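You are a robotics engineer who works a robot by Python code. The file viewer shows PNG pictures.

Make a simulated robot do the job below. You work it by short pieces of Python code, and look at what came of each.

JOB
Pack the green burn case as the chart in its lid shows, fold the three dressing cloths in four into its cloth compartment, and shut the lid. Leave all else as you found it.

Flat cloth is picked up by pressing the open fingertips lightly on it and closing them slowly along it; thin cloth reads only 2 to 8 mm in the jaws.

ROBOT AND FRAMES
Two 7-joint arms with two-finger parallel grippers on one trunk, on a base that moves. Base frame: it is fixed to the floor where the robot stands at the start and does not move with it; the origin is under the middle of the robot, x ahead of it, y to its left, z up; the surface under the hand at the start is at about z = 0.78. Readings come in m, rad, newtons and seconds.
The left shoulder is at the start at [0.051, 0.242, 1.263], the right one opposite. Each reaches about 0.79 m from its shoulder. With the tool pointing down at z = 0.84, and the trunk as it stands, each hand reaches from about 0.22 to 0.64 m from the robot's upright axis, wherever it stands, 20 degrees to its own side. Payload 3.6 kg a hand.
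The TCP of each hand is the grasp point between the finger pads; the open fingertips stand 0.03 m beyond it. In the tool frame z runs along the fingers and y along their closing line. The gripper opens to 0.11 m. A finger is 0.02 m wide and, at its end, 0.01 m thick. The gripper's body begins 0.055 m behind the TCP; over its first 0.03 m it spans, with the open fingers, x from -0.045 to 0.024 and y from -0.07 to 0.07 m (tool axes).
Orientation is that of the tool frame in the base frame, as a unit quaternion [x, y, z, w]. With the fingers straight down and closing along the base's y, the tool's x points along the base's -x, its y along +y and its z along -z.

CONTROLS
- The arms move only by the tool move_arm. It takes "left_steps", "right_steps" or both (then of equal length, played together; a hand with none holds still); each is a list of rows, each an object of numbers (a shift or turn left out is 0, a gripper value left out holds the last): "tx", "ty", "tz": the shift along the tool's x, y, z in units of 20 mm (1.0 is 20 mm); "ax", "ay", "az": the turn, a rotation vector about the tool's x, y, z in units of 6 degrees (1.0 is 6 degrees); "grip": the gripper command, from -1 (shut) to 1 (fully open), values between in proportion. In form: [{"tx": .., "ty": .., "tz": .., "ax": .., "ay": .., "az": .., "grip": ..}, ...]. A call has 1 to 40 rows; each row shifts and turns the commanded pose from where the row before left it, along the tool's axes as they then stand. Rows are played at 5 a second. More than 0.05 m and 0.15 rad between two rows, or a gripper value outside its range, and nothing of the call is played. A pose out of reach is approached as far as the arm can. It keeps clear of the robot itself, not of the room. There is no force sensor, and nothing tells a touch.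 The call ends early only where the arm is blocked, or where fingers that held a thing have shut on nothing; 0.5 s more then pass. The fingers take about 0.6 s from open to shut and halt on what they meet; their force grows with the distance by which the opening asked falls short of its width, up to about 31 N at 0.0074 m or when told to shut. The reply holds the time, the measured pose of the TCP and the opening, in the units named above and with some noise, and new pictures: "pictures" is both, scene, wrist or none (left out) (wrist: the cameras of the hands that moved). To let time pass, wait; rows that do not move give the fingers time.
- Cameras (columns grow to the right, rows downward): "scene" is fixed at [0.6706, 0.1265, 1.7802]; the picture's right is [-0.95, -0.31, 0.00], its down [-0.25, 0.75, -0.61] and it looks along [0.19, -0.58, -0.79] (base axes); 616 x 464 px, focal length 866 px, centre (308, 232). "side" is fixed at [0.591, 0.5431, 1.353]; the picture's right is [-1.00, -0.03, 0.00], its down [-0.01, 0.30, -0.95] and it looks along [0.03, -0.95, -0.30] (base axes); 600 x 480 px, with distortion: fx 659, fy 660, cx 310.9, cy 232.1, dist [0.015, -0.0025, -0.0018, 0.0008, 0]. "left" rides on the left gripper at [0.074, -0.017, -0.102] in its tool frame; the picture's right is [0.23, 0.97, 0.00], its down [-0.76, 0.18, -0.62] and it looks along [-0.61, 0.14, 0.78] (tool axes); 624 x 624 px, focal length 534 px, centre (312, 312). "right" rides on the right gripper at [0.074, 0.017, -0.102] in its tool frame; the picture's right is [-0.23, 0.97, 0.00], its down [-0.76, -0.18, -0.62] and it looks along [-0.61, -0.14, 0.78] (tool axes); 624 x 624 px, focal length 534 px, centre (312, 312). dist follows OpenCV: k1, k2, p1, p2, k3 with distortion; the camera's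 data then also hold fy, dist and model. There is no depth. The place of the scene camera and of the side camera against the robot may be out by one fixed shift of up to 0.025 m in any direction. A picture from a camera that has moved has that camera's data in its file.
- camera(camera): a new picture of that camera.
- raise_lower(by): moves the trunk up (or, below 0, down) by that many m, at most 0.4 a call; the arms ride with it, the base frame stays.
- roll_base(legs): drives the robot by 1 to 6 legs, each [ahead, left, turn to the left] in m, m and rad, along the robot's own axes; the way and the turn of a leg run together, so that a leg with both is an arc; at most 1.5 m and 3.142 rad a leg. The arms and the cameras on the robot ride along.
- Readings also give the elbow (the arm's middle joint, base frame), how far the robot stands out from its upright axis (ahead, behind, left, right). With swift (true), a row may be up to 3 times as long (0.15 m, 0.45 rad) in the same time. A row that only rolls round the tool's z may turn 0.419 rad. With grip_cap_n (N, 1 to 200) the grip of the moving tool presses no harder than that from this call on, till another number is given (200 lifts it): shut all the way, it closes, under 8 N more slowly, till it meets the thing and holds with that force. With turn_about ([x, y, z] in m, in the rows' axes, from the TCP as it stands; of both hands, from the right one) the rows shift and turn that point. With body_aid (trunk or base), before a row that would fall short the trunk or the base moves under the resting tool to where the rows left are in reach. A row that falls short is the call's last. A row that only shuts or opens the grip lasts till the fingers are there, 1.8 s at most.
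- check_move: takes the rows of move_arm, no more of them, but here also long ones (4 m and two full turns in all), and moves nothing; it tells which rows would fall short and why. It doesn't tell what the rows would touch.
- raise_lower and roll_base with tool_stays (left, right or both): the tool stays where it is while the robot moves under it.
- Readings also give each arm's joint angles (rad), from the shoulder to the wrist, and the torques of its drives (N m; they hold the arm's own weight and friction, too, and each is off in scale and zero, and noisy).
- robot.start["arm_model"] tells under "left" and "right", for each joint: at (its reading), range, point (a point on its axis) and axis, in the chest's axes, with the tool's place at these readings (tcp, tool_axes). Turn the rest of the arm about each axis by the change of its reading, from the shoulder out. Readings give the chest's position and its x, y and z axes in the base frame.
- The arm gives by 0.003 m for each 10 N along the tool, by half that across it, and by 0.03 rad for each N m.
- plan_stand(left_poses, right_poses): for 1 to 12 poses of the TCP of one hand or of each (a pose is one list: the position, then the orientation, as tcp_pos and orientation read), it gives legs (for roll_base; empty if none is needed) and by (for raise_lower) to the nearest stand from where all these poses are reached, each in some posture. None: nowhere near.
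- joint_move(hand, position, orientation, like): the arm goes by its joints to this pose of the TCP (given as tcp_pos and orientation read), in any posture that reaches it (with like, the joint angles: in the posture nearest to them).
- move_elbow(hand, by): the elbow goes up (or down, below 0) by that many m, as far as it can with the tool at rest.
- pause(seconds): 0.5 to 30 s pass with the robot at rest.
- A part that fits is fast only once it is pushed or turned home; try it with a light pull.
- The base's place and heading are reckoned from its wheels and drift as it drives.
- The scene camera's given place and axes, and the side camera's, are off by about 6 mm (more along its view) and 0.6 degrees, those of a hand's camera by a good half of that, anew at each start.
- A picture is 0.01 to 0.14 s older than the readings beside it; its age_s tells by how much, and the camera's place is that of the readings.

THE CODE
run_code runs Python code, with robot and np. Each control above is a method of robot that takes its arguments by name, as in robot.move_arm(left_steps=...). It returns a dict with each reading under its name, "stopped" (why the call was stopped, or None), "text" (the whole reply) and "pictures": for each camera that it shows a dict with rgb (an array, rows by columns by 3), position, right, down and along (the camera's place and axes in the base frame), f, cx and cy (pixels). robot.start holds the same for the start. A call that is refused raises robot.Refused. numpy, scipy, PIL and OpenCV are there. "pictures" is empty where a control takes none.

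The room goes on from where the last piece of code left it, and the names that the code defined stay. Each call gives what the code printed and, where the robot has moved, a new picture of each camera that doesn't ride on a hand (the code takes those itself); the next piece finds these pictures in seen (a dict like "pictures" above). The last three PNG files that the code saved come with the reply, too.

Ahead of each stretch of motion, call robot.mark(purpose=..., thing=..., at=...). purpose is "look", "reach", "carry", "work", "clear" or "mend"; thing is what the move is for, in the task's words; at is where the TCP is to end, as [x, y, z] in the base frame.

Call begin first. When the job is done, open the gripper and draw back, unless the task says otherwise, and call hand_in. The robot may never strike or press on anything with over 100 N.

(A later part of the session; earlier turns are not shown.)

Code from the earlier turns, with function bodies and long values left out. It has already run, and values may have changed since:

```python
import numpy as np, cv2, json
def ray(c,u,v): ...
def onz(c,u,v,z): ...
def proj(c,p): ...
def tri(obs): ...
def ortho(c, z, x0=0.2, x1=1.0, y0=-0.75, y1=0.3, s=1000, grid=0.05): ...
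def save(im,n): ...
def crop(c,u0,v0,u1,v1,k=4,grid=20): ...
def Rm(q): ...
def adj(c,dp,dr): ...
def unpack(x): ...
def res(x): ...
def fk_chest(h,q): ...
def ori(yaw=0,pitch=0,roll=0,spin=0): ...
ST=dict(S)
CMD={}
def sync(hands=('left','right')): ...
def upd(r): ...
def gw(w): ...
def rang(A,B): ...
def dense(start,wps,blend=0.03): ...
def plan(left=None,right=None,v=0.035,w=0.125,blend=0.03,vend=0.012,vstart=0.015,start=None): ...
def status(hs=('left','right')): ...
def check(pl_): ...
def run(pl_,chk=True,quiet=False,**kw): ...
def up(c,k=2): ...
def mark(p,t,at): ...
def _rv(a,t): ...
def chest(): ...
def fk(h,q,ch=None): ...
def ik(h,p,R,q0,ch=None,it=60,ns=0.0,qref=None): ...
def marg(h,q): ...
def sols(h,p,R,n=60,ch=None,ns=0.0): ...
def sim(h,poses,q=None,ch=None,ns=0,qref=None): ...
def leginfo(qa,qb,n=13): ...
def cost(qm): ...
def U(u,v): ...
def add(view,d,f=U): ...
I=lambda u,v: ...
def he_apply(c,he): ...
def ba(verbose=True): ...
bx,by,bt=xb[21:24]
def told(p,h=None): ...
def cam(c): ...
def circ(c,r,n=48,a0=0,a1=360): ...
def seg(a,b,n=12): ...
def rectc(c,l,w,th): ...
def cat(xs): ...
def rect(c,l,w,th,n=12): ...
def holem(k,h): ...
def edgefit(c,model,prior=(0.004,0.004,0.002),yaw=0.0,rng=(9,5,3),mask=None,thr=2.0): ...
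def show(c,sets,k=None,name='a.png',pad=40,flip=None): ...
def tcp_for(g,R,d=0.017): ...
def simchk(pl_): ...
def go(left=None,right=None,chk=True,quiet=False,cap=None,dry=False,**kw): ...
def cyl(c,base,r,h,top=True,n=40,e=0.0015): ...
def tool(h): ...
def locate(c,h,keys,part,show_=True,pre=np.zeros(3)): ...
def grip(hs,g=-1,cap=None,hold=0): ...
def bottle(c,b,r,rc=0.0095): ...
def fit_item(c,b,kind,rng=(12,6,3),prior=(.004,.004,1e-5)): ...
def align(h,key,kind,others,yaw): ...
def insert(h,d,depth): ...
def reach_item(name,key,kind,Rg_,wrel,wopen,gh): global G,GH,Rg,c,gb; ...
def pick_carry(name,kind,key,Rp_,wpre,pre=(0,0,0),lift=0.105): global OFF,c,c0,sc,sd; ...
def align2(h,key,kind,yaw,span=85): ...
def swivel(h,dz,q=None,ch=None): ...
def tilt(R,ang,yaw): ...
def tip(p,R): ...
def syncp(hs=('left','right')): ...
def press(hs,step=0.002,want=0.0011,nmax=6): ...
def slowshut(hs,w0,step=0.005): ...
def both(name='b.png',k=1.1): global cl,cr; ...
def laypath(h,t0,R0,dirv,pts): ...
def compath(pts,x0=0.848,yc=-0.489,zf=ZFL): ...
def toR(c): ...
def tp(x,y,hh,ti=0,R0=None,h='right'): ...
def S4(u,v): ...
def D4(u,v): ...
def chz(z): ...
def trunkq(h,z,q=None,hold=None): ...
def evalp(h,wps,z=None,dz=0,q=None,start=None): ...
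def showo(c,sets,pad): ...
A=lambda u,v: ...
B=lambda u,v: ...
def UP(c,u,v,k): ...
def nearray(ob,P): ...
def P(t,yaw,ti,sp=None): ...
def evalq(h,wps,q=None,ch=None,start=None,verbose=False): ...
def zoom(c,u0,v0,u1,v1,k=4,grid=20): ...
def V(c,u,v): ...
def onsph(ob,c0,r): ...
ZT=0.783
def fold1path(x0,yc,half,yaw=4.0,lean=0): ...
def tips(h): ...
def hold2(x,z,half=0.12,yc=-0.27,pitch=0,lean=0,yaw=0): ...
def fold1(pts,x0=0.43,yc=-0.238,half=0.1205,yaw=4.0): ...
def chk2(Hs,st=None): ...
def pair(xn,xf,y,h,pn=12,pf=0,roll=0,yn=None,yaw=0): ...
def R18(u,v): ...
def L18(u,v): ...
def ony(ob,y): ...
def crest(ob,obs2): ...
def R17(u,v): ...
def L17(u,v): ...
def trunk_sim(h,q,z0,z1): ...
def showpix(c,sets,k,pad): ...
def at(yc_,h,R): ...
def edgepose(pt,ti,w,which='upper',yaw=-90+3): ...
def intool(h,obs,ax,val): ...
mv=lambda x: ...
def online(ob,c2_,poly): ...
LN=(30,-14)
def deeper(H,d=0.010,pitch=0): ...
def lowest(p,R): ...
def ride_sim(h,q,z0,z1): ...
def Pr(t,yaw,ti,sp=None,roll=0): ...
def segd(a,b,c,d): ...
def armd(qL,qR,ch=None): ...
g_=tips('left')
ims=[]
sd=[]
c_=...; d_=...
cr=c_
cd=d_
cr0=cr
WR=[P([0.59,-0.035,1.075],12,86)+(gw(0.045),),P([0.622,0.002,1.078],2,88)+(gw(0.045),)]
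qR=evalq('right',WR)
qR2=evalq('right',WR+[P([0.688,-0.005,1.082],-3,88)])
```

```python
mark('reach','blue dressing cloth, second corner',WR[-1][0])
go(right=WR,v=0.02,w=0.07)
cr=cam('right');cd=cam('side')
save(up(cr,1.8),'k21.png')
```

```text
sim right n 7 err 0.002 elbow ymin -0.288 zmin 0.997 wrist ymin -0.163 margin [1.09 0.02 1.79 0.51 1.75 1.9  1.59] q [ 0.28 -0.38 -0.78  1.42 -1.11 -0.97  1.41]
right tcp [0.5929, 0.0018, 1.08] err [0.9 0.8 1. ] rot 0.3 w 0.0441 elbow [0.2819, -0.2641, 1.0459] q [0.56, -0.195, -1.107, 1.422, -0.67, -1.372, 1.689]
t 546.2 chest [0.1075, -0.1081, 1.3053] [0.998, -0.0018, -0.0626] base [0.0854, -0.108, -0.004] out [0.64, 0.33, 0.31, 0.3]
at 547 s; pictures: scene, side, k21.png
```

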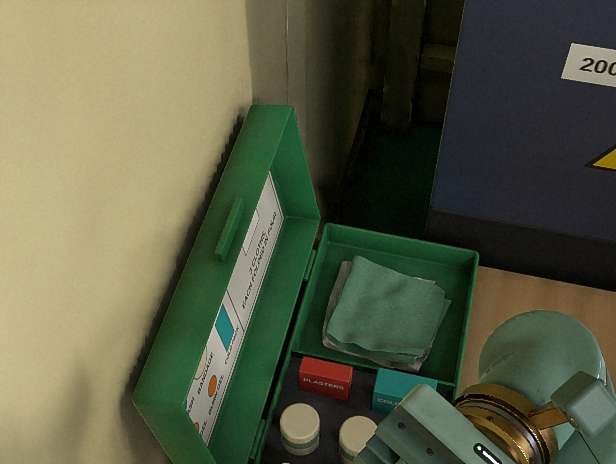

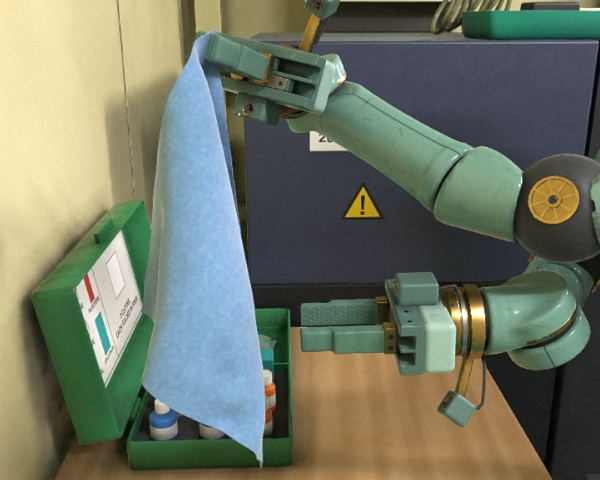

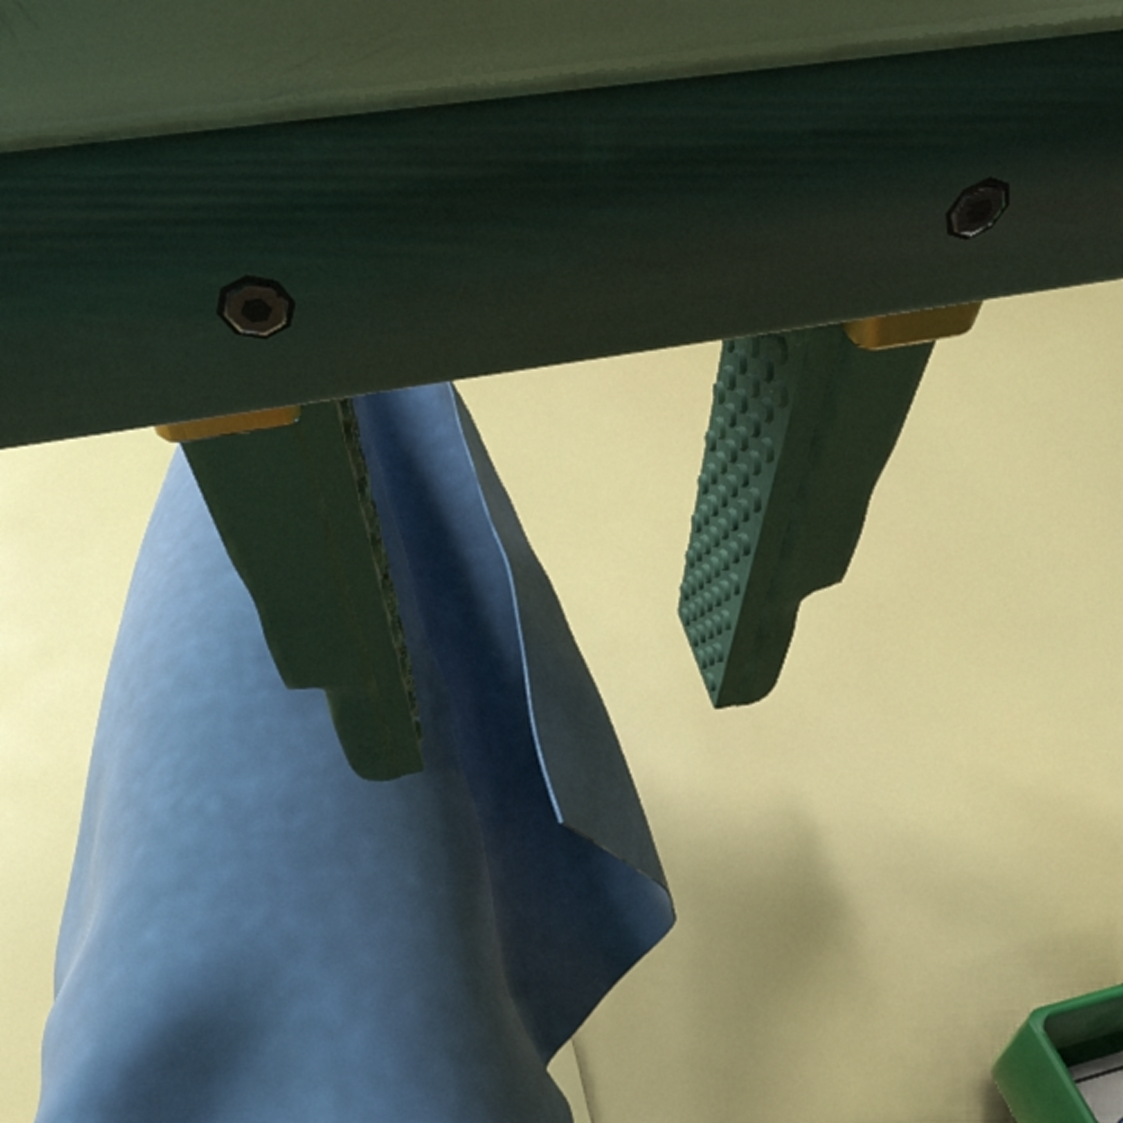

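```python
print(tri([V(cr,311,457),V(cr0,218,513)]))
print(tri([V(cr,375,510),V(cr0,326,523)]))
print([onsph(V(cr,311,457),tips('left'),r_)[0] for r_ in(0.262,0.268,0.274)])
for z_ in(0.06,0.07,0.08,0.09):print(intool('right',V(cr,311,457),2,z_))
```

```text
(array([0.6666, 0.0045, 1.0732]), [0.0, 0.0])
(array([ 0.734 , -0.0219,  1.0671]), [0.0011, 0.0011])
[array([0.6745, 0.004 , 1.0763]), array([0.6617, 0.0048, 1.0714]), array([0.6499, 0.0055, 1.0669])]
(array([0.0101, 0.0016, 0.06  ]), array([0.6524, 0.0054, 1.0679]))
(array([0.0059, 0.0006, 0.07  ]), array([0.6626, 0.0047, 1.0718]))
(array([ 0.0017, -0.0003,  0.08  ]), array([0.6728, 0.0041, 1.0756]))
(array([-0.0026, -0.0013,  0.09  ]), array([0.6829, 0.0034, 1.0795]))
at 547 s; pictures: none, as the robot has not moved
```

```python
W_=P([0.686,-0.001,1.083],-4,88)+(gw(0.036),)
mark('reach','blue dressing cloth, second corner',W_[0])
go(right=[W_],v=0.018)
cr=cam('right')
save(zoom(cr,170,200,470,560,3,20),'k22.png')
```

```text
sim right n 4 err 0.0 elbow ymin -0.258 zmin 1.052 wrist ymin -0.001 margin [1.74 0.09 1.48 1.06 2.16 1.5  1.21] q [ 0.71 -0.31 -1.02  1.1  -0.7  -1.33  1.8 ]
right tcp [0.6573, 0.0017, 1.0851] err [1.2 0.6 1.1] rot 0.4 w 0.0361 elbow [0.324, -0.2359, 1.0891] q [0.761, -0.291, -1.093, 1.096, -0.6, -1.396, 1.838]
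t 548.0 chest [0.1076, -0.1083, 1.3045] [0.998, -0.0018, -0.063] base [0.0853, -0.108, -0.004] out [0.64, 0.33, 0.31, 0.31]
at 548 s; pictures: scene, side, k22.png
```

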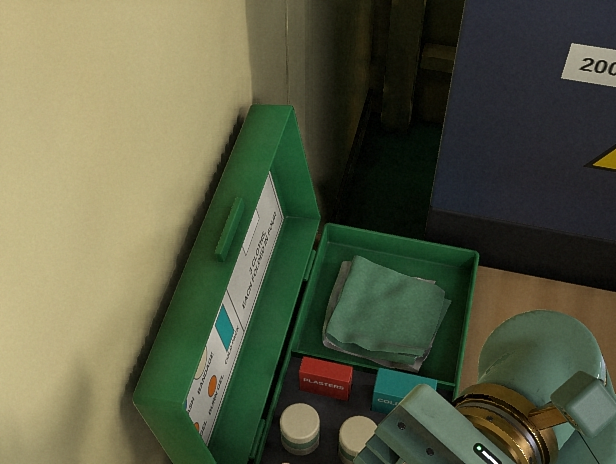

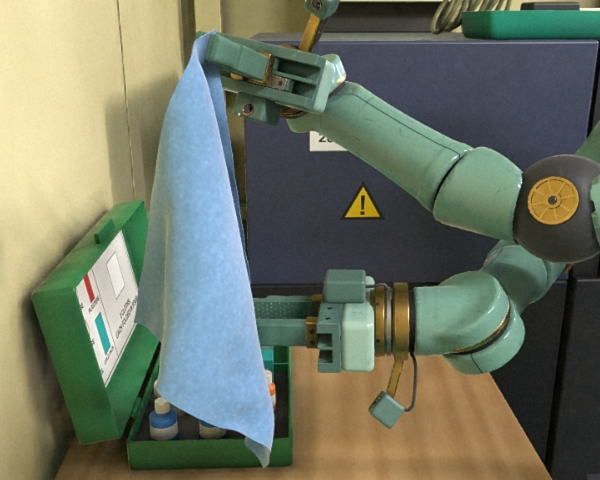

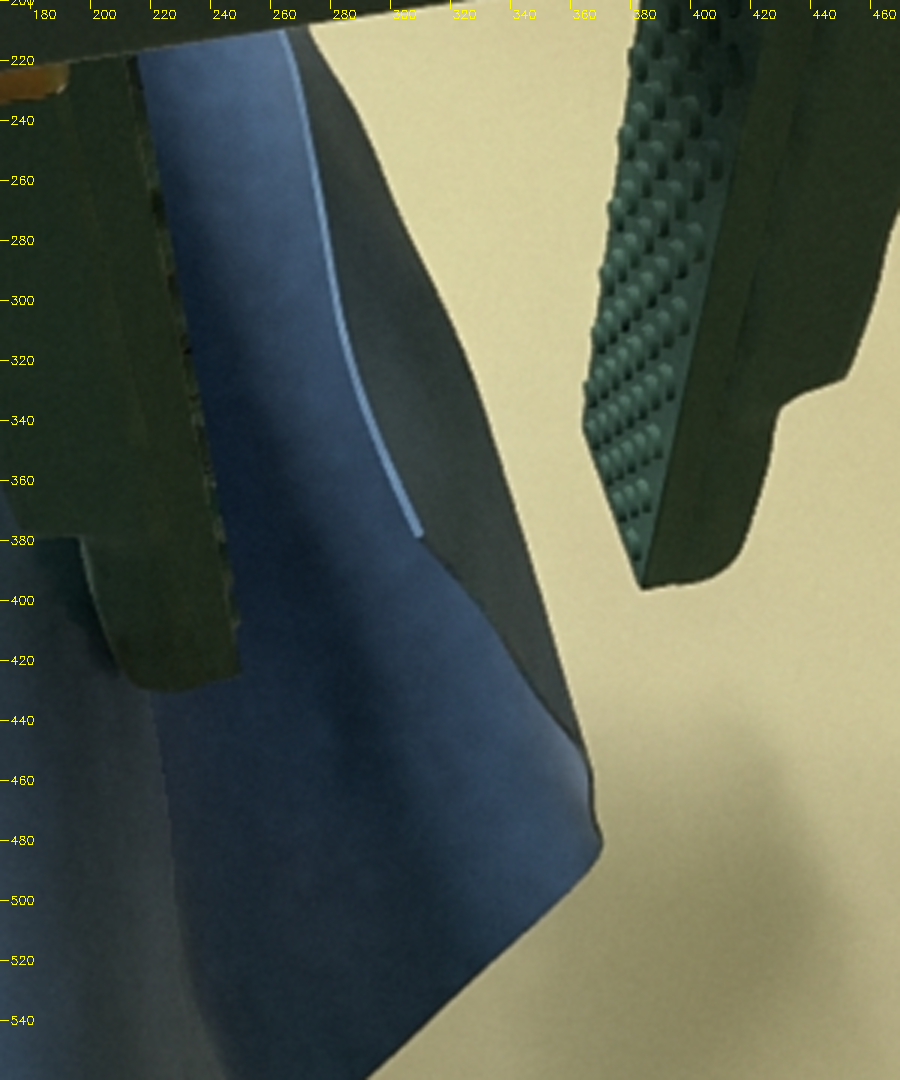

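```python
for z_ in(0.005,0.01,0.015,0.02):print(intool('right',V(cr,310,379),2,z_))
print(nearray(V(cr,310,379),[0.6666,0.0045,1.0732]))
```

```text
(array([0.0152, 0.003 , 0.005 ]), array([0.6619, 0.0043, 1.0697]))
(array([0.0122, 0.0023, 0.01  ]), array([0.667 , 0.0032, 1.0725]))
(array([0.0092, 0.0016, 0.015 ]), array([0.672 , 0.0022, 1.0753]))
(array([0.0062, 0.0009, 0.02  ]), array([0.6771, 0.0012, 1.0781]))
[0.6668 0.0033 1.0724]
at 548 s; pictures: none, as the robot has not moved
```

```python
mark('work','blue dressing cloth: take the second corner',CMD['right'][0])
slowshut(['right'],0.036,0.012)
cr=cam('right')
save(zoom(cr,170,200,470,560,3,20),'k23.png')
print(LN)
```

```text
shut [0.0015] None 550.0
(30, -14)
at 550 s; pictures: scene, side, k23.png
```

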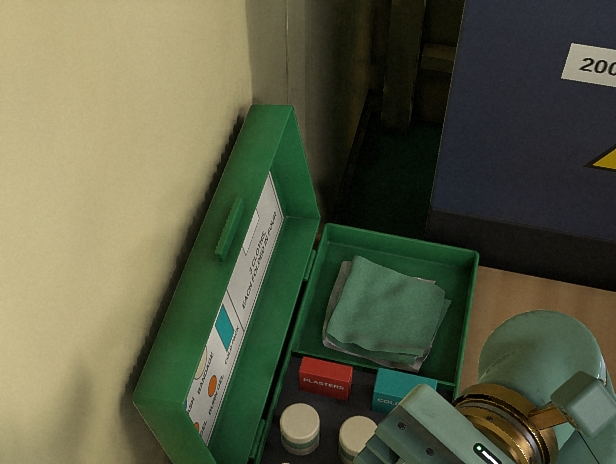

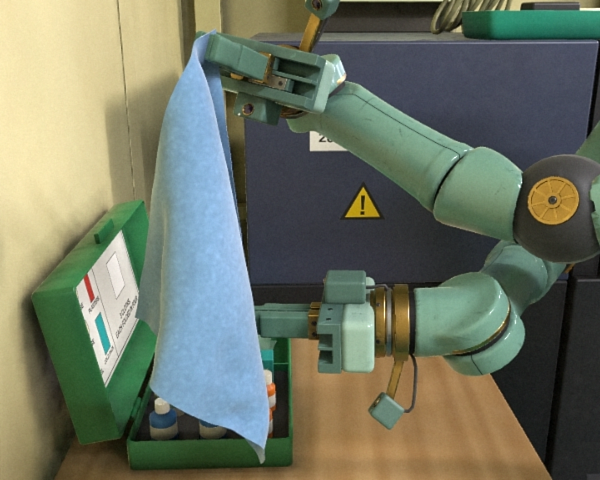

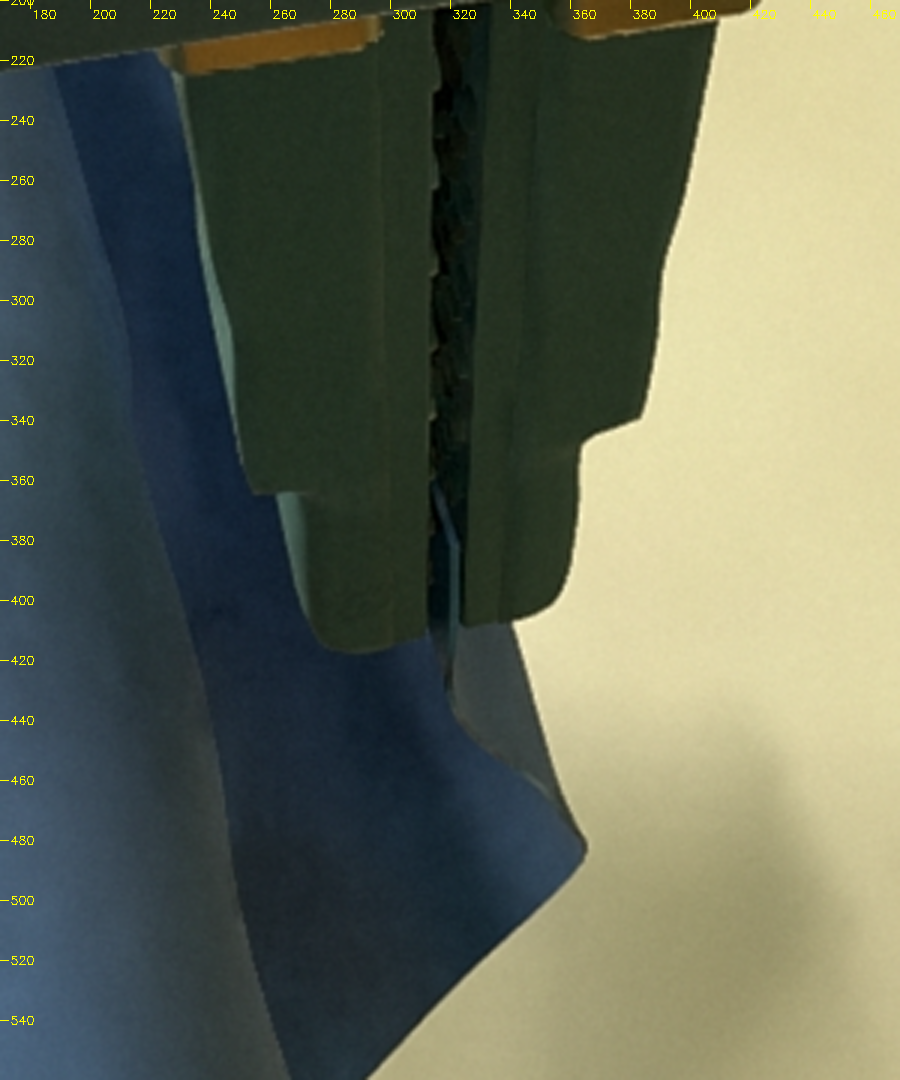

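```python
pL,RL=tool('left');pR,RR=tool('right')
cL=np.array([0.0137,0,0.020]);cR=np.array([0.012,0,0.010])
print('hem',np.linalg.norm(pL+RL@cL-pR-RR@cR))
LN=(-22,10)
H0=hold2(0.48,1.085,0.118,-0.19,pitch=-3,lean=LN,yaw=4)
WL=[Pr([0.64,0.03,1.30],76,85,-104,-5),Pr([0.56,-0.01,1.215],86,55,-94,0),H0['left']]
WR=[P([0.62,-0.09,1.10],30,70),P([0.55,-0.21,1.11],65,42),H0['right']]
pl_=plan(left=WL,right=WR,v=0.03,w=0.11)
print([round(np.linalg.norm(a[0]+a[1]@cL-b[0]-b[1]@cR),3) for a,b in zip(pl_['left'],pl_['right'])])
oL=sim('left',pl_['left']);oR=sim('right',pl_['right'])
print([armd(a[0],b[0]) for a,b in zip(oL,oR)])
F=fold1([(0,0.256,-6,LN),(0.06,0.195,0,LN),(0.175,0.092,10,LN)],x0=0.43,yc=-0.195,half=0.12)
B=[hold2(x,ZT+h_,0.12,y,pitch=pt,lean=LN,yaw=4) for x,h_,y,pt in((0.545,0.092,-0.192,20),(0.486,0.055,-0.197,28),(0.444,0.018,-0.199,33))]
for h,W in(('left',WL),('right',WR)):
    evalq(h,W);evalq(h,W+[f[h] for f in F]);evalq(h,W+[f[h] for f in F+B]);print(lowest(*B[-1][h]))
go(left=WL,right=WR,v=0.03,w=0.11,dry=True)
```

```text
hem 0.27516451192963004
[np.float64(0.271), np.float64(0.266), np.float64(0.261), np.float64(0.257), np.float64(0.255), np.float64(0.253), np.float64(0.25), np.float64(0.246), np.float64(0.243), np.float64(0.242), np.float64(0.242), np.float64(0.243), np.float64(0.247), np.float64(0.249), np.float64(0.247), np.float64(0.247), np.float64(0.248), np.float64(0.25), np.float64(0.253), np.float64(0.257), np.float64(0.26)]
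[np.float64(0.115), np.float64(0.103), np.float64(0.102), np.float64(0.109), np.float64(0.118), np.float64(0.127), np.float64(0.135), np.float64(0.144), np.float64(0.156), np.float64(0.17), np.float64(0.186), np.float64(0.204), np.float64(0.224), np.float64(0.243), np.float64(0.257), np.float64(0.271), np.float64(0.284), np.float64(0.297), np.float64(0.31), np.float64(0.322), np.float64(0.329)]
left err 0.299 elbow min [0.279 0.004 1.057] end [0.279 0.014 1.057] wrist ymin -0.166 marg [1.67 0.02 2.04 0.7  2.16 0.02 1.95] q [ 0.51 -0.38 -0.1   1.82 -0.29 -2.84 -0.59]
left err 0.2925 elbow min [0.213 0.004 1.028] end [0.344 0.036 1.099] wrist ymin -0.166 marg [1.42 0.02 1.83 0.66 2.14 0.02 1.95] q [ 0.81 -0.25 -0.74  0.88  0.69 -2.18 -0.02]
left err 0.2922 elbow min [0.203 0.004 1.003] end [0.203 0.089 1.003] wrist ymin -0.169 marg [1.42 0.02 1.44 0.66 2.16 0.02 1.95] q [ 0.27 -0.06 -1.13  1.44  0.25 -2.16  0.44]
(np.float64(0.818), np.float64(0.895))
right err 0.0001 elbow min [ 0.322 -0.583  1.059] end [ 0.336 -0.581  1.272] wrist ymin -0.351 marg [1.51 0.21 1.19 0.41 0.62 0.98 1.29] q [ 1.46  0.92 -1.37  1.99  2.24 -1.88  0.03]
right err 0.0001 elbow min [ 0.315 -0.593  1.059] end [ 0.351 -0.509  1.155] wrist ymin -0.352 marg [1.52 0.22 1.18 0.41 0.64 0.99 1.3 ] q [ 1.02  0.62 -1.3   1.37  1.52 -1.33 -0.57]
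right err 0.0001 elbow min [ 0.208 -0.593  1.059] end [ 0.208 -0.586  1.114] wrist ymin -0.365 marg [1.53 0.21 1.17 0.41 0.65 1.   1.29] q [ 0.43  0.94 -1.31  1.94  0.31 -0.91 -0.02]
(np.float64(0.827), np.float64(0.861))
 sim left n 21 err 0.299 elbow ymin 0.003 zmin 1.057 wrist ymin -0.168 margin [1.67 0.02 2.01 0.7  2.15 0.02 1.95] q [ 0.51 -0.38 -0.1   1.82 -0.29 -2.84 -0.59]
 sim right n 21 err 0.0001 elbow ymin -0.583 zmin 1.059 wrist ymin -0.352 margin [1.51 0.21 1.19 0.41 0.62 0.98 1.29] q [ 1.46  0.92 -1.37  1.99  2.24 -1.88  0.03]
Traceback (most recent call last):
  File "code285", line 16, in <module>
    go(left=WL,right=WR,v=0.03,w=0.11,dry=True)
    ~~^^^^^^^^^^^^^^^^^^^^^^^^^^^^^^^^^^^^^^^^^
  File "code20", line 51, in go
    pl_=plan(left,right,**kw);simchk(pl_)
                              ~~~~~~^^^^^
  File "code20", line 48, in simchk
    if h=='right' and (E[:,1].min()<-0.578 or W[:,1].min()<-0.585): raise RuntimeError('machine')
                                                                    ^^^^^^^^^^^^^^^^^^^^^^^^^^^^^
RuntimeError: machine
at 550 s; pictures: none, as the robot has not moved
```

```python
LN=(-18,10);YC1=-0.135
H0=hold2(0.48,1.075,0.118,YC1,pitch=-3,lean=LN,yaw=4)
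WL=[Pr([0.64,0.06,1.30],72,82,-108,-5),Pr([0.56,0.04,1.205],82,50,-98,0),H0['left']]
WR=[P([0.62,-0.06,1.10],30,70),P([0.55,-0.165,1.10],65,42),H0['right']]
F=fold1([(0,0.256,-6,LN),(0.06,0.195,0,LN),(0.175,0.092,10,LN)],x0=0.43,yc=YC1,half=0.12)
B=[hold2(x,ZT+h_,0.12,y+0.195+YC1,pitch=pt,lean=LN,yaw=4) for x,h_,y,pt in((0.545,0.092,-0.192,20),(0.486,0.055,-0.197,28),(0.444,0.018,-0.199,33))]
for dz in(0,0.05,0.1):
    q0=swivel('left',dz) if dz else None
    print(dz,None if q0 is None else (q0.round(2),fk('left',q0)[2][3].round(3)))
    evalq('left',WL,q=q0);evalq('left',WL+[f['left'] for f in F+B],q=q0)
evalq('right',WR);evalq('right',WR+[f['right'] for f in F+B])
pl_=plan(left=WL,right=WR,v=0.03,w=0.11)
print(check(pl_))
```

```text
0 None
left err 0.2611 elbow min [0.287 0.005 1.06 ] end [0.287 0.017 1.06 ] wrist ymin -0.158 marg [1.69 0.02 2.02 0.57 2.17 0.02 1.84] q [ 0.54 -0.38 -0.01  1.94 -0.21 -2.84 -0.72]
left err 0.26 elbow min [0.167 0.005 0.993] end [0.167 0.146 0.993] wrist ymin -0.158 marg [1.29 0.02 1.57 0.52 2.18 0.02 1.84] q [ 0.14  0.12 -0.99  1.68  0.14 -2.    0.22]
0.05 (array([ 1.4 , -0.16, -1.16,  0.85,  0.4 , -2.83, -0.47]), array([0.425, 0.056, 1.244]))
left err 0.2611 elbow min [0.287 0.006 1.06 ] end [0.287 0.017 1.06 ] wrist ymin -0.158 marg [1.65 0.02 1.58 0.57 2.54 0.02 2.09] q [ 0.54 -0.38 -0.01  1.94 -0.21 -2.84 -0.72]
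left err 0.26 elbow min [0.167 0.006 0.993] end [0.167 0.146 0.993] wrist ymin -0.158 marg [1.29 0.02 1.57 0.52 2.22 0.02 2.09] q [ 0.14  0.12 -0.99  1.68  0.14 -2.    0.22]
0.1 (array([ 1.4 , -0.16, -1.16,  0.85,  0.4 , -2.83, -0.47]), array([0.425, 0.056, 1.244]))
left err 0.2611 elbow min [0.287 0.006 1.06 ] end [0.287 0.017 1.06 ] wrist ymin -0.158 marg [1.65 0.02 1.58 0.57 2.54 0.02 2.09] q [ 0.54 -0.38 -0.01  1.94 -0.21 -2.84 -0.72]
left err 0.26 elbow min [0.167 0.006 0.993] end [0.167 0.146 0.993] wrist ymin -0.158 marg [1.29 0.02 1.57 0.52 2.22 0.02 2.09] q [ 0.14  0.12 -0.99  1.68  0.14 -2.    0.22]
right err 0.0001 elbow min [ 0.323 -0.55   1.061] end [ 0.368 -0.545  1.261] wrist ymin -0.302 marg [1.53 0.22 1.19 0.45 0.68 0.99 1.32] q [ 1.44  0.76 -1.38  1.97  2.18 -1.87  0.15]
right err 0.0001 elbow min [ 0.232 -0.553  1.061] end [ 0.232 -0.552  1.088] wrist ymin -0.305 marg [1.54 0.22 1.16 0.45 0.7  1.   1.31] q [ 0.5   0.79 -1.39  1.93  0.32 -1.08  0.09]
left hand would fall short: row 9, 10, 11, 12, 13, 14, 15, 16, 17, 18, 19, 20, 21 (row 9: joint 2, 6 at its end (1 is at the shoulder); short by 0.008 m and 0.052 rad; the last pose is in reach with the trunk moved by -0.1 m; with body_aid the robot looks for a place from which the rows are in reach)
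at 551 s; pictures: scene, side
```

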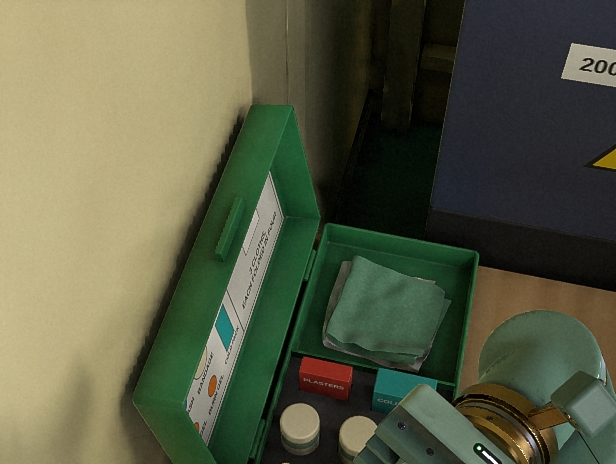

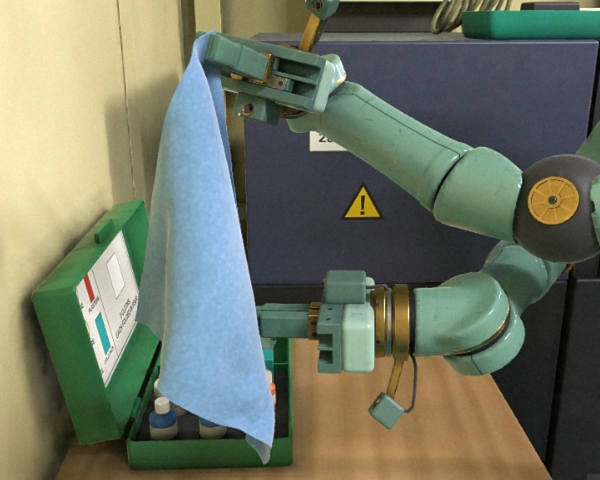

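```python
def bend(h,q):
    _,R,pts,axs=fk(h,q);return np.degrees(np.arccos(abs(1)*axs[4]@axs[6]))
for nm,WL in(('a',[Pr([0.67,0.05,1.30],45,85,-125,0),Pr([0.58,0.04,1.20],35,48,-110,0),H0['left']]),
             ('b',[Pr([0.66,0.08,1.28],50,82,-120,0),Pr([0.56,0.08,1.17],45,45,-105,0),H0['left']]),
             ('c',[Pr([0.66,0.05,1.29],35,80,-130,0),Pr([0.55,0.03,1.17],15,35,-110,0),H0['left']])):
    pl_=plan(left=WL,right=WR,v=0.03,w=0.11)
    print(nm,max(round(np.linalg.norm(a[0]+a[1]@cL-b[0]-b[1]@cR),3) for a,b in zip(pl_['left'],pl_['right'])),check(pl_))
    evalq('left',WL)
    o=sim('left',pl_['left'],ns=0.05);print([round(x[1],3) for x in o][-8:],o[-1][0].round(2),o[-1][2][3].round(3))
# all postures for the end pose
q=np.array([1.185,0.56,-0.761,1.99,1.967,-1.651,-0.3])
q,e,pts=ik('left',*H0['left'],q,it=200);print(q.round(2),e,pts[3].round(3))
for dz in(-0.2,-0.1,-0.05,0.05,0.1):
    q2=swivel('left',dz,q);print(dz,q2.round(2),fk('left',q2)[2][3].round(3))
```

```text
a 0.271 left hand would fall short: row 13, 14, 15, 16, 17, 18, 19, 20, 21 (row 13: the arm would meet the robot's body; short by 0.017 m and 0.105 rad; the last pose is in reach with the trunk moved by -0.1 m; with body_aid the robot looks for a place from which the rows are in reach)
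left err 0.2611 elbow min [0.287 0.006 1.06 ] end [0.287 0.017 1.06 ] wrist ymin -0.151 marg [1.69 0.02 1.95 0.52 2.2  0.02 1.51] q [ 0.54 -0.38 -0.01  1.94 -0.21 -2.84 -0.72]
[np.float64(0.042), np.float64(0.067), np.float64(0.101), np.float64(0.135), np.float64(0.17), np.float64(0.205), np.float64(0.24), np.float64(0.264)] [ 0.54 -0.38 -0.01  1.94 -0.22 -2.84 -0.72] [0.287 0.017 1.06 ]
b 0.279 left hand would fall short: row 13, 14, 15, 16, 17, 18, 19, 20, 21 (row 13: the arm would meet the robot's body; short by 0.017 m and 0.087 rad; the last pose is in reach with the trunk moved by -0.1 m; with body_aid the robot looks for a place from which the rows are in reach)
left err 0.2611 elbow min [0.287 0.007 1.06 ] end [0.287 0.017 1.06 ] wrist ymin -0.148 marg [1.69 0.02 1.97 0.49 2.19 0.02 1.53] q [ 0.54 -0.38 -0.01  1.94 -0.21 -2.84 -0.72]
[np.float64(0.032), np.float64(0.055), np.float64(0.089), np.float64(0.125), np.float64(0.162), np.float64(0.2), np.float64(0.238), np.float64(0.264)] [ 0.54 -0.38 -0.01  1.94 -0.22 -2.84 -0.72] [0.287 0.017 1.06 ]
c 0.27 left hand would fall short: row 13, 14, 15, 16, 17, 18, 19, 20, 21, 22, 23 (row 13: the arm would meet the robot's body; short by 0.016 m and 0.105 rad; the last pose is in reach with the trunk moved by -0.1 m; with body_aid the robot looks for a place from which the rows are in reach)
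left err 0.2611 elbow min [0.287 0.007 1.06 ] end [0.287 0.017 1.06 ] wrist ymin -0.15 marg [1.69 0.02 1.94 0.35 2.19 0.02 1.42] q [ 0.54 -0.38 -0.01  1.94 -0.21 -2.84 -0.72]
[np.float64(0.084), np.float64(0.111), np.float64(0.136), np.float64(0.161), np.float64(0.188), np.float64(0.214), np.float64(0.241), np.float64(0.264)] [ 0.54 -0.38 -0.01  1.94 -0.22 -2.84 -0.72] [0.287 0.017 1.06 ]
[ 1.67  0.31 -1.66  1.79  2.45 -2.26  0.79] 7.826741285798283e-06 [0.434 0.199 1.311]
-0.2 [ 1.42  0.29 -1.38  1.79  2.71 -2.83  1.23] [0.429 0.196 1.244]
-0.1 [ 1.42  0.29 -1.38  1.79  2.71 -2.83  1.23] [0.429 0.196 1.244]
-0.05 [ 1.49  0.3  -1.46  1.79  2.58 -2.62  1.06] [0.431 0.199 1.263]
0.05 [ 1.84  0.27 -1.86  1.79  2.41 -1.97  0.6 ] [0.43 0.19 1.36]
0.1 [ 2.03  0.2  -2.08  1.79  2.44 -1.7   0.42] [0.42  0.169 1.409]
at 551 s; pictures: scene, side
```

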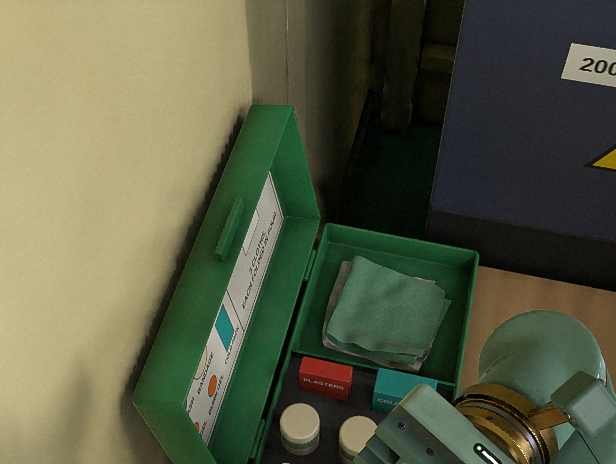

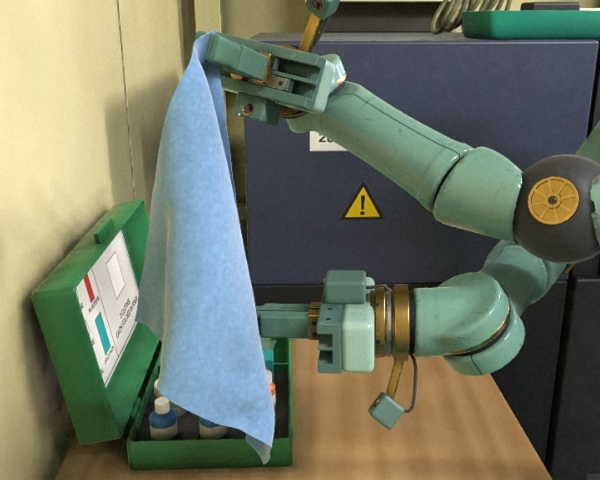

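```python
for yw,sp in((25,-140),(15,-145),(35,-135)):
    L1=Pr([0.665,0.04,1.29],yw,84,sp,0);R1=P([0.62,-0.07,1.10],30,70)
    q1=evalq('left',[L1]);qr1=evalq('right',[R1])
    q2=swivel('left',0.2,q1);print(q2.round(2),fk('left',q2)[2][3].round(3),armd(q1,qr1),armd(q2,qr1))
    W2=[Pr([0.57,0.03,1.19],yw+20,45,-108,0),H0['left']]
    st={'left':[L1[0],L1[1],-1],'right':[R1[0],R1[1],-1]}
    evalq('left',W2,q=q2,start=st);evalq('left',W2+[f['left'] for f in F+B],q=q2,start=st)
    print(np.linalg.norm(L1[0]+L1[1]@cL-R1[0]-R1[1]@cR))
```

```text
left err 0.0002 elbow min [0.355 0.031 1.091] end [0.355 0.096 1.091] wrist ymin -0.15 marg [1.86 0.13 1.9  0.57 2.19 0.69 1.36] q [ 0.8  -0.07 -0.58  1.94 -0.17 -1.94 -1.64]
right err 0.0001 elbow min [ 0.322 -0.425  1.06 ] end [ 0.333 -0.425  1.08 ] wrist ymin -0.173 marg [1.85 0.22 1.47 0.55 2.36 1.51 1.31] q [ 0.76  0.32 -1.03  1.96  0.35 -1.21  1.12]
[ 1.58  0.42 -1.48  1.94  1.11 -2.58 -0.31] [0.424 0.233 1.289] 0.172 0.183
left err 0.0001 elbow min [0.423 0.194 1.259] end [0.434 0.199 1.312] wrist ymin -0.09 marg [1.07 0.69 0.83 0.57 0.42 0.02 2.21] q [ 1.67  0.31 -1.66  1.79  2.45 -2.26  0.79]
left err 0.0001 elbow min [0.349 0.168 1.086] end [0.349 0.173 1.086] wrist ymin -0.095 marg [1.07 0.61 0.67 0.57 0.42 0.02 1.9 ] q [ 0.89  0.22 -1.9   1.68  1.04 -2.15  1.1 ]
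0.2475305733483306
left err 0.0001 elbow min [0.349 0.031 1.082] end [0.349 0.122 1.082] wrist ymin -0.15 marg [1.86 0.12 1.89 0.45 2.18 0.69 1.33] q [ 0.77  0.01 -0.54  2.06 -0.01 -1.83 -1.67]
right err 0.0001 elbow min [ 0.322 -0.425  1.06 ] end [ 0.333 -0.425  1.08 ] wrist ymin -0.173 marg [1.85 0.22 1.47 0.55 2.36 1.51 1.31] q [ 0.76  0.32 -1.03  1.96  0.35 -1.21  1.12]
[ 1.55  0.54 -1.44  2.06  0.86 -2.24 -0.51] [0.41  0.268 1.282] 0.2 0.206
left err 0.0002 elbow min [0.413 0.2   1.239] end [0.434 0.2   1.299] wrist ymin -0.085 marg [1.18 0.71 0.93 0.45 0.4  0.02 2.15] q [ 1.62  0.31 -1.61  1.79  2.47 -2.34  0.85]
left err 0.0002 elbow min [0.33  0.168 1.069] end [0.33  0.18  1.069] wrist ymin -0.095 marg [1.18 0.61 0.78 0.45 0.41 0.02 1.98] q [ 0.79  0.24 -1.78  1.68  0.96 -2.19  1.02]
0.24850679757392277
left err 0.0001 elbow min [0.361 0.029 1.104] end [0.361 0.071 1.104] wrist ymin -0.151 marg [1.86 0.12 1.91 0.72 2.19 0.68 1.4 ] q [ 0.85 -0.15 -0.6   1.8  -0.3  -2.04 -1.61]
right err 0.0001 elbow min [ 0.322 -0.425  1.06 ] end [ 0.333 -0.425  1.08 ] wrist ymin -0.173 marg [1.85 0.22 1.47 0.55 2.36 1.51 1.31] q [ 0.76  0.32 -1.03  1.96  0.35 -1.21  1.12]
[ 1.28  0.23 -1.14  1.8   0.89 -2.83 -0.53] [0.423 0.177 1.209] 0.148 0.167
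left err 0.2611 elbow min [0.287 0.007 1.06 ] end [0.287 0.017 1.06 ] wrist ymin -0.104 marg [1.69 0.02 1.62 0.57 2.14 0.02 2.07] q [ 0.54 -0.38 -0.01  1.94 -0.21 -2.84 -0.72]
left err 0.2597 elbow min [0.168 0.005 0.993] end [0.168 0.146 0.993] wrist ymin -0.104 marg [1.29 0.02 1.57 0.51 2.15 0.02 2.06] q [ 0.14  0.12 -0.99  1.68  0.15 -2.01  0.22]
0.24672053081735473
at 551 s; pictures: none, as the robot has not moved
```

```python
L1=Pr([0.665,0.04,1.29],14,84,-145,0);R1=P([0.62,-0.07,1.10],30,70)
st={'left':[L1[0],L1[1],-1],'right':[R1[0],R1[1],-1]}
q1=evalq('left',[L1])
for dz in(0.24,0.28):
    q2=swivel('left',dz,q1);print(q2.round(2),fk('left',q2)[2][3].round(3))
    for yw,ti,sp in((15,45,-110),(5,42,-110),(25,40,-105)):
        W2=[Pr([0.575,0.03,1.185],yw,ti,sp,0),H0['left']]
        evalq('left',W2,q=q2,start=st)
evalq('left',W2+[f['left'] for f in F+B],q=q2,start=st)
go(left=[L1],right=[R1],dry=True)
```

```text
left err 0.0001 elbow min [0.348 0.031 1.081] end [0.348 0.125 1.081] wrist ymin -0.15 marg [1.86 0.13 1.89 0.44 2.19 0.7  1.33] q [ 0.76  0.02 -0.53  2.07  0.   -1.82 -1.67]
[ 1.7   0.56 -1.61  2.07  0.93 -2.19 -0.39] [0.407 0.273 1.321]
left err 0.0 elbow min [0.409 0.2   1.287] end [0.434 0.2   1.302] wrist ymin -0.084 marg [1.29 0.71 0.94 0.35 0.4  0.3  2.17] q [ 1.63  0.31 -1.62  1.79  2.46 -2.32  0.83]
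left err 0.0 elbow min [0.397 0.199 1.282] end [0.434 0.199 1.311] wrist ymin -0.084 marg [1.28 0.71 0.9  0.33 0.42 0.47 2.21] q [ 1.67  0.31 -1.66  1.79  2.45 -2.26  0.79]
left err 0.0001 elbow min [0.411 0.2   1.291] end [0.434 0.2   1.299] wrist ymin -0.084 marg [1.27 0.71 0.95 0.44 0.4  0.16 2.15] q [ 1.62  0.31 -1.61  1.79  2.47 -2.34  0.85]
[ 1.86  0.54 -1.79  2.07  1.   -2.14 -0.27] [0.404 0.268 1.36 ]
left err 0.0 elbow min [0.405 0.196 1.332] end [0.433 0.196 1.332] wrist ymin -0.084 marg [1.14 0.7  0.82 0.35 0.44 0.53 2.29] q [ 1.74  0.3  -1.75  1.79  2.42 -2.13  0.71]
left err 0.0 elbow min [0.393 0.195 1.33 ] end [0.432 0.195 1.34 ] wrist ymin -0.084 marg [1.13 0.69 0.78 0.33 0.44 0.63 2.33] q [ 1.77  0.29 -1.78  1.79  2.42 -2.08  0.68]
left err 0.0 elbow min [0.408 0.197 1.329] end [0.433 0.197 1.329] wrist ymin -0.084 marg [1.14 0.7  0.83 0.44 0.44 0.44 2.28] q [ 1.73  0.3  -1.74  1.79  2.43 -2.15  0.72]
left err 0.0001 elbow min [0.371 0.16  1.108] end [0.371 0.16  1.108] wrist ymin -0.095 marg [1.14 0.57 0.53 0.44 0.44 0.44 1.82] q [ 1.    0.17 -2.04  1.68  1.12 -2.08  1.18]
 sim left n 9 err 0.0001 elbow ymin 0.031 zmin 1.081 wrist ymin -0.15 margin [1.85 0.12 1.89 0.44 2.18 0.69 1.33] q [ 0.76  0.02 -0.53  2.07  0.   -1.82 -1.67]
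 sim right n 9 err 0.0 elbow ymin -0.426 zmin 1.061 wrist ymin -0.173 margin [1.85 0.19 1.47 0.55 2.33 1.5  1.27] q [ 0.77  0.33 -1.04  1.96  0.35 -1.21  1.14]
every row is in reach
at 551 s; pictures: scene, side
```

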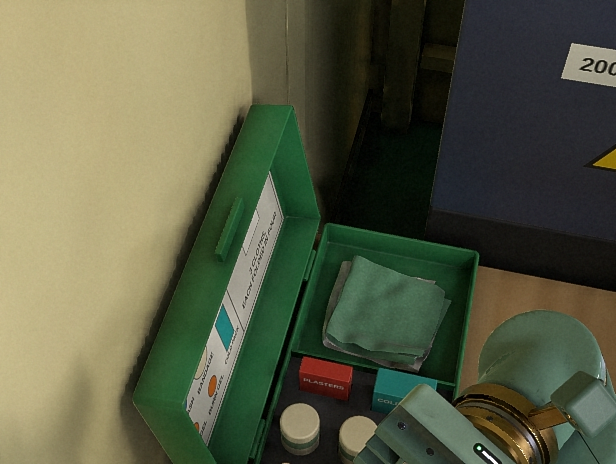

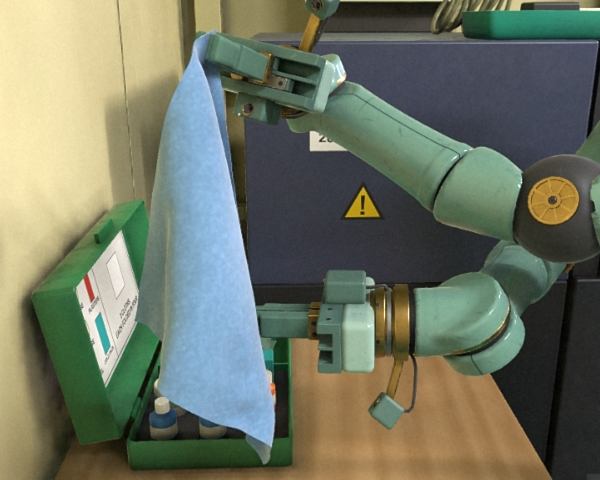

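```python
pl_=plan(left=[L1],right=[R1],v=0.03,w=0.11)
oL=sim('left',pl_['left']);oR=sim('right',pl_['right'])
dd=[armd(a[0],b[0]) for a,b in zip(oL,oR)];print(dd)
assert min(dd)>0.11
mark('carry','blue dressing cloth: spread it between both hands',H0['left'][0])
go(left=[L1],right=[R1],v=0.03,w=0.11)
by=1.35-ST['left_elbow'][2] if 'left_elbow' in ST else None
print([k for k in ST if 'elbow' in k],by)
```

```text
[np.float64(0.102), np.float64(0.089), np.float64(0.087), np.float64(0.093), np.float64(0.105), np.float64(0.119), np.float64(0.137), np.float64(0.158), np.float64(0.18), np.float64(0.203)]
Traceback (most recent call last):
  File "code290", line 4, in <module>
    assert min(dd)>0.11
           ^^^^^^^^^^^^
AssertionError
at 551 s; pictures: none, as the robot has not moved
```

```python
WL1=[Pr([0.69,0.04,1.32],52,103,-122,-6),L1];WR1=[P([0.665,-0.035,1.08],22,88),R1]
pl_=plan(left=WL1,right=WR1,v=0.03,w=0.11)
oL=sim('left',pl_['left']);oR=sim('right',pl_['right'])
dd=[float(armd(a[0],b[0])) for a,b in zip(oL,oR)];print(dd)
hd=[round(float(np.linalg.norm(a[0]+a[1]@cL-b[0]-b[1]@cR)),3) for a,b in zip(pl_['left'],pl_['right'])];print(hd)
assert min(dd)>0.118 and max(hd)<0.275
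mark('carry','blue dressing cloth: spread it between both hands',H0['left'][0])
go(left=WL1,right=WR1,v=0.03,w=0.11)
print([k for k in ST if 'elbow' in k])
```

```text
[0.115, 0.115, 0.124, 0.134, 0.138, 0.141, 0.146, 0.154, 0.163, 0.175, 0.189, 0.204]
[0.275, 0.274, 0.274, 0.272, 0.27, 0.267, 0.264, 0.261, 0.257, 0.254, 0.251, 0.249]
Traceback (most recent call last):
  File "code291", line 6, in <module>
    assert min(dd)>0.118 and max(hd)<0.275
           ^^^^^^^^^^^^^^^^^^^^^^^^^^^^^^^
AssertionError
at 551 s; pictures: none, as the robot has not moved
```

```python
WL1=[Pr([0.69,0.04,1.312],54,103,-121,-6),L1]
mark('carry','blue dressing cloth: spread it between both hands',H0['left'][0])
go(left=WL1,right=WR1,v=0.03,w=0.11)
print([k for k in ST if 'elbow' in k])
```

```text
sim left n 12 err 0.0 elbow ymin 0.025 zmin 1.082 wrist ymin -0.154 margin [1.83 0.1  1.85 0.44 2.15 0.67 1.35] q [ 0.77  0.03 -0.54  2.07  0.01 -1.83 -1.66]
 sim right n 12 err 0.0001 elbow ymin -0.444 zmin 1.069 wrist ymin -0.173 margin [1.89 0.23 1.35 0.55 2.31 1.55 1.23] q [ 0.92  0.39 -1.21  1.96  0.35 -1.21  1.32]
left tcp [0.636, 0.0335, 1.2931] err [-0.1  0.7 -0. ] rot 0.4 w 0.0019 elbow [0.35, 0.131, 1.0841] q [0.775, 0.042, -0.545, 2.075, 0.033, -1.841, -1.639]
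right tcp [0.5964, -0.0832, 1.1116] err [0.8 0.9 1.3] rot 0.4 w 0.0015 elbow [0.3579, -0.4421, 1.1151] q [0.913, 0.384, -1.197, 1.96, 0.349, -1.22, 1.323]
t 553.9 chest [0.1074, -0.1085, 1.3048] [0.998, -0.0018, -0.0627] base [0.0853, -0.108, -0.004] out [0.58, 0.33, 0.31, 0.4]
['left_elbow', 'right_elbow']
at 554 s; pictures: scene, side
```

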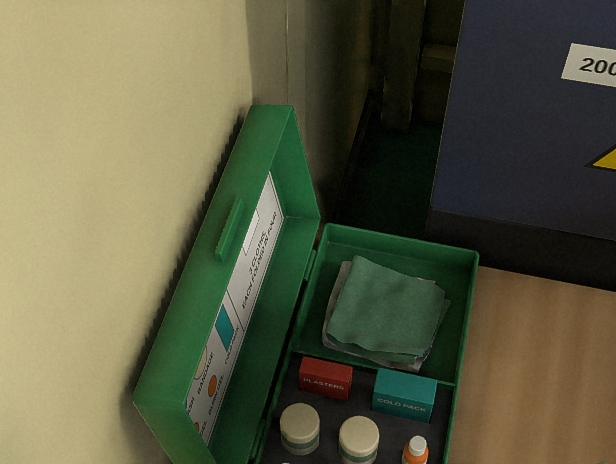

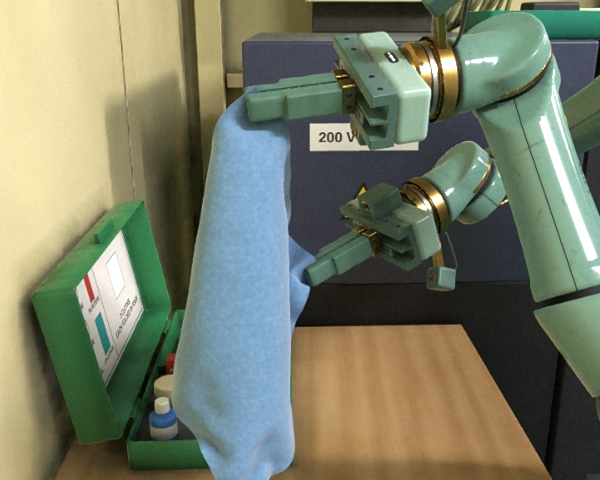

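```python
r=upd(robot.move_elbow(hand='left',by=0.26));print(r['stopped']);syncp();status()
WL2=[Pr([0.575,0.03,1.185],15,45,-110,0),H0['left']];WR2=[P([0.55,-0.165,1.10],62,42),H0['right']]
pl_=plan(left=WL2,right=WR2,v=0.03,w=0.11)
oL=sim('left',pl_['left']);oR=sim('right',pl_['right'])
dd=[float(armd(a[0],b[0])) for a,b in zip(oL,oR)];print(dd)
hd=[round(float(np.linalg.norm(a[0]+a[1]@cL-b[0]-b[1]@cR)),3) for a,b in zip(pl_['left'],pl_['right'])];print(hd)
assert min(dd)>0.118 and max(hd)<0.272
go(left=WL2,right=WR2,v=0.03,w=0.11)
both('k24.png')
```

```text
None
left tcp [0.6357, 0.0337, 1.2926] err [0. 0. 0.] rot 0.3 w 0.0019 elbow [0.405, 0.271, 1.3471] q [1.787, 0.55, -1.723, 2.072, 0.969, -2.161, -0.304]
right tcp [0.5965, -0.084, 1.1108] err [0. 0. 0.] rot 0.2 w 0.0015 elbow [0.3573, -0.444, 1.117] q [0.909, 0.391, -1.203, 1.955, 0.34, -1.197, 1.318]
t 559.3 chest [0.1069, -0.1081, 1.3083] [0.9981, -0.0017, -0.0611] base [0.0853, -0.108, -0.004] out [0.58, 0.33, 0.44, 0.4]
[0.212, 0.212, 0.211, 0.211, 0.212, 0.214, 0.217, 0.22, 0.223, 0.223, 0.223, 0.223, 0.222, 0.222, 0.22, 0.21, 0.203]
[0.243, 0.24, 0.237, 0.236, 0.236, 0.237, 0.239, 0.242, 0.244, 0.245, 0.246, 0.247, 0.249, 0.252, 0.255, 0.258, 0.261]
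 sim left n 17 err 0.0 elbow ymin 0.198 zmin 1.32 wrist ymin -0.084 margin [1.21 0.7  0.87 0.35 0.44 0.45 2.25] q [ 1.69  0.3  -1.7   1.79  2.42 -2.2   0.75]
 sim right n 17 err 0.0 elbow ymin -0.557 zmin 1.132 wrist ymin -0.301 margin [1.37 0.85 0.97 0.44 0.7  1.18 1.75] q [ 1.6   0.77 -1.59  1.97  2.17 -1.68  0.06]
left tcp [0.4728, -0.0271, 1.1072] err [-1.1 -0.7  0.7] rot 0.2 w 0.0019 elbow [0.433, 0.1967, 1.3271] q [1.73, 0.298, -1.723, 1.794, 2.438, -2.168, 0.737]
right tcp [0.4897, -0.2566, 1.1021] err [-0.4  1.2  0.6] rot 0.2 w 0.0015 elbow [0.3701, -0.5468, 1.2908] q [1.585, 0.771, -1.552, 1.979, 2.176, -1.724, 0.091]
t 563.6 chest [0.1079, -0.1082, 1.3034] [0.998, -0.0018, -0.0638] base [0.0853, -0.108, -0.004] out [0.47, 0.33, 0.36, 0.5]
at 564 s; pictures: scene, side, k24.png
```

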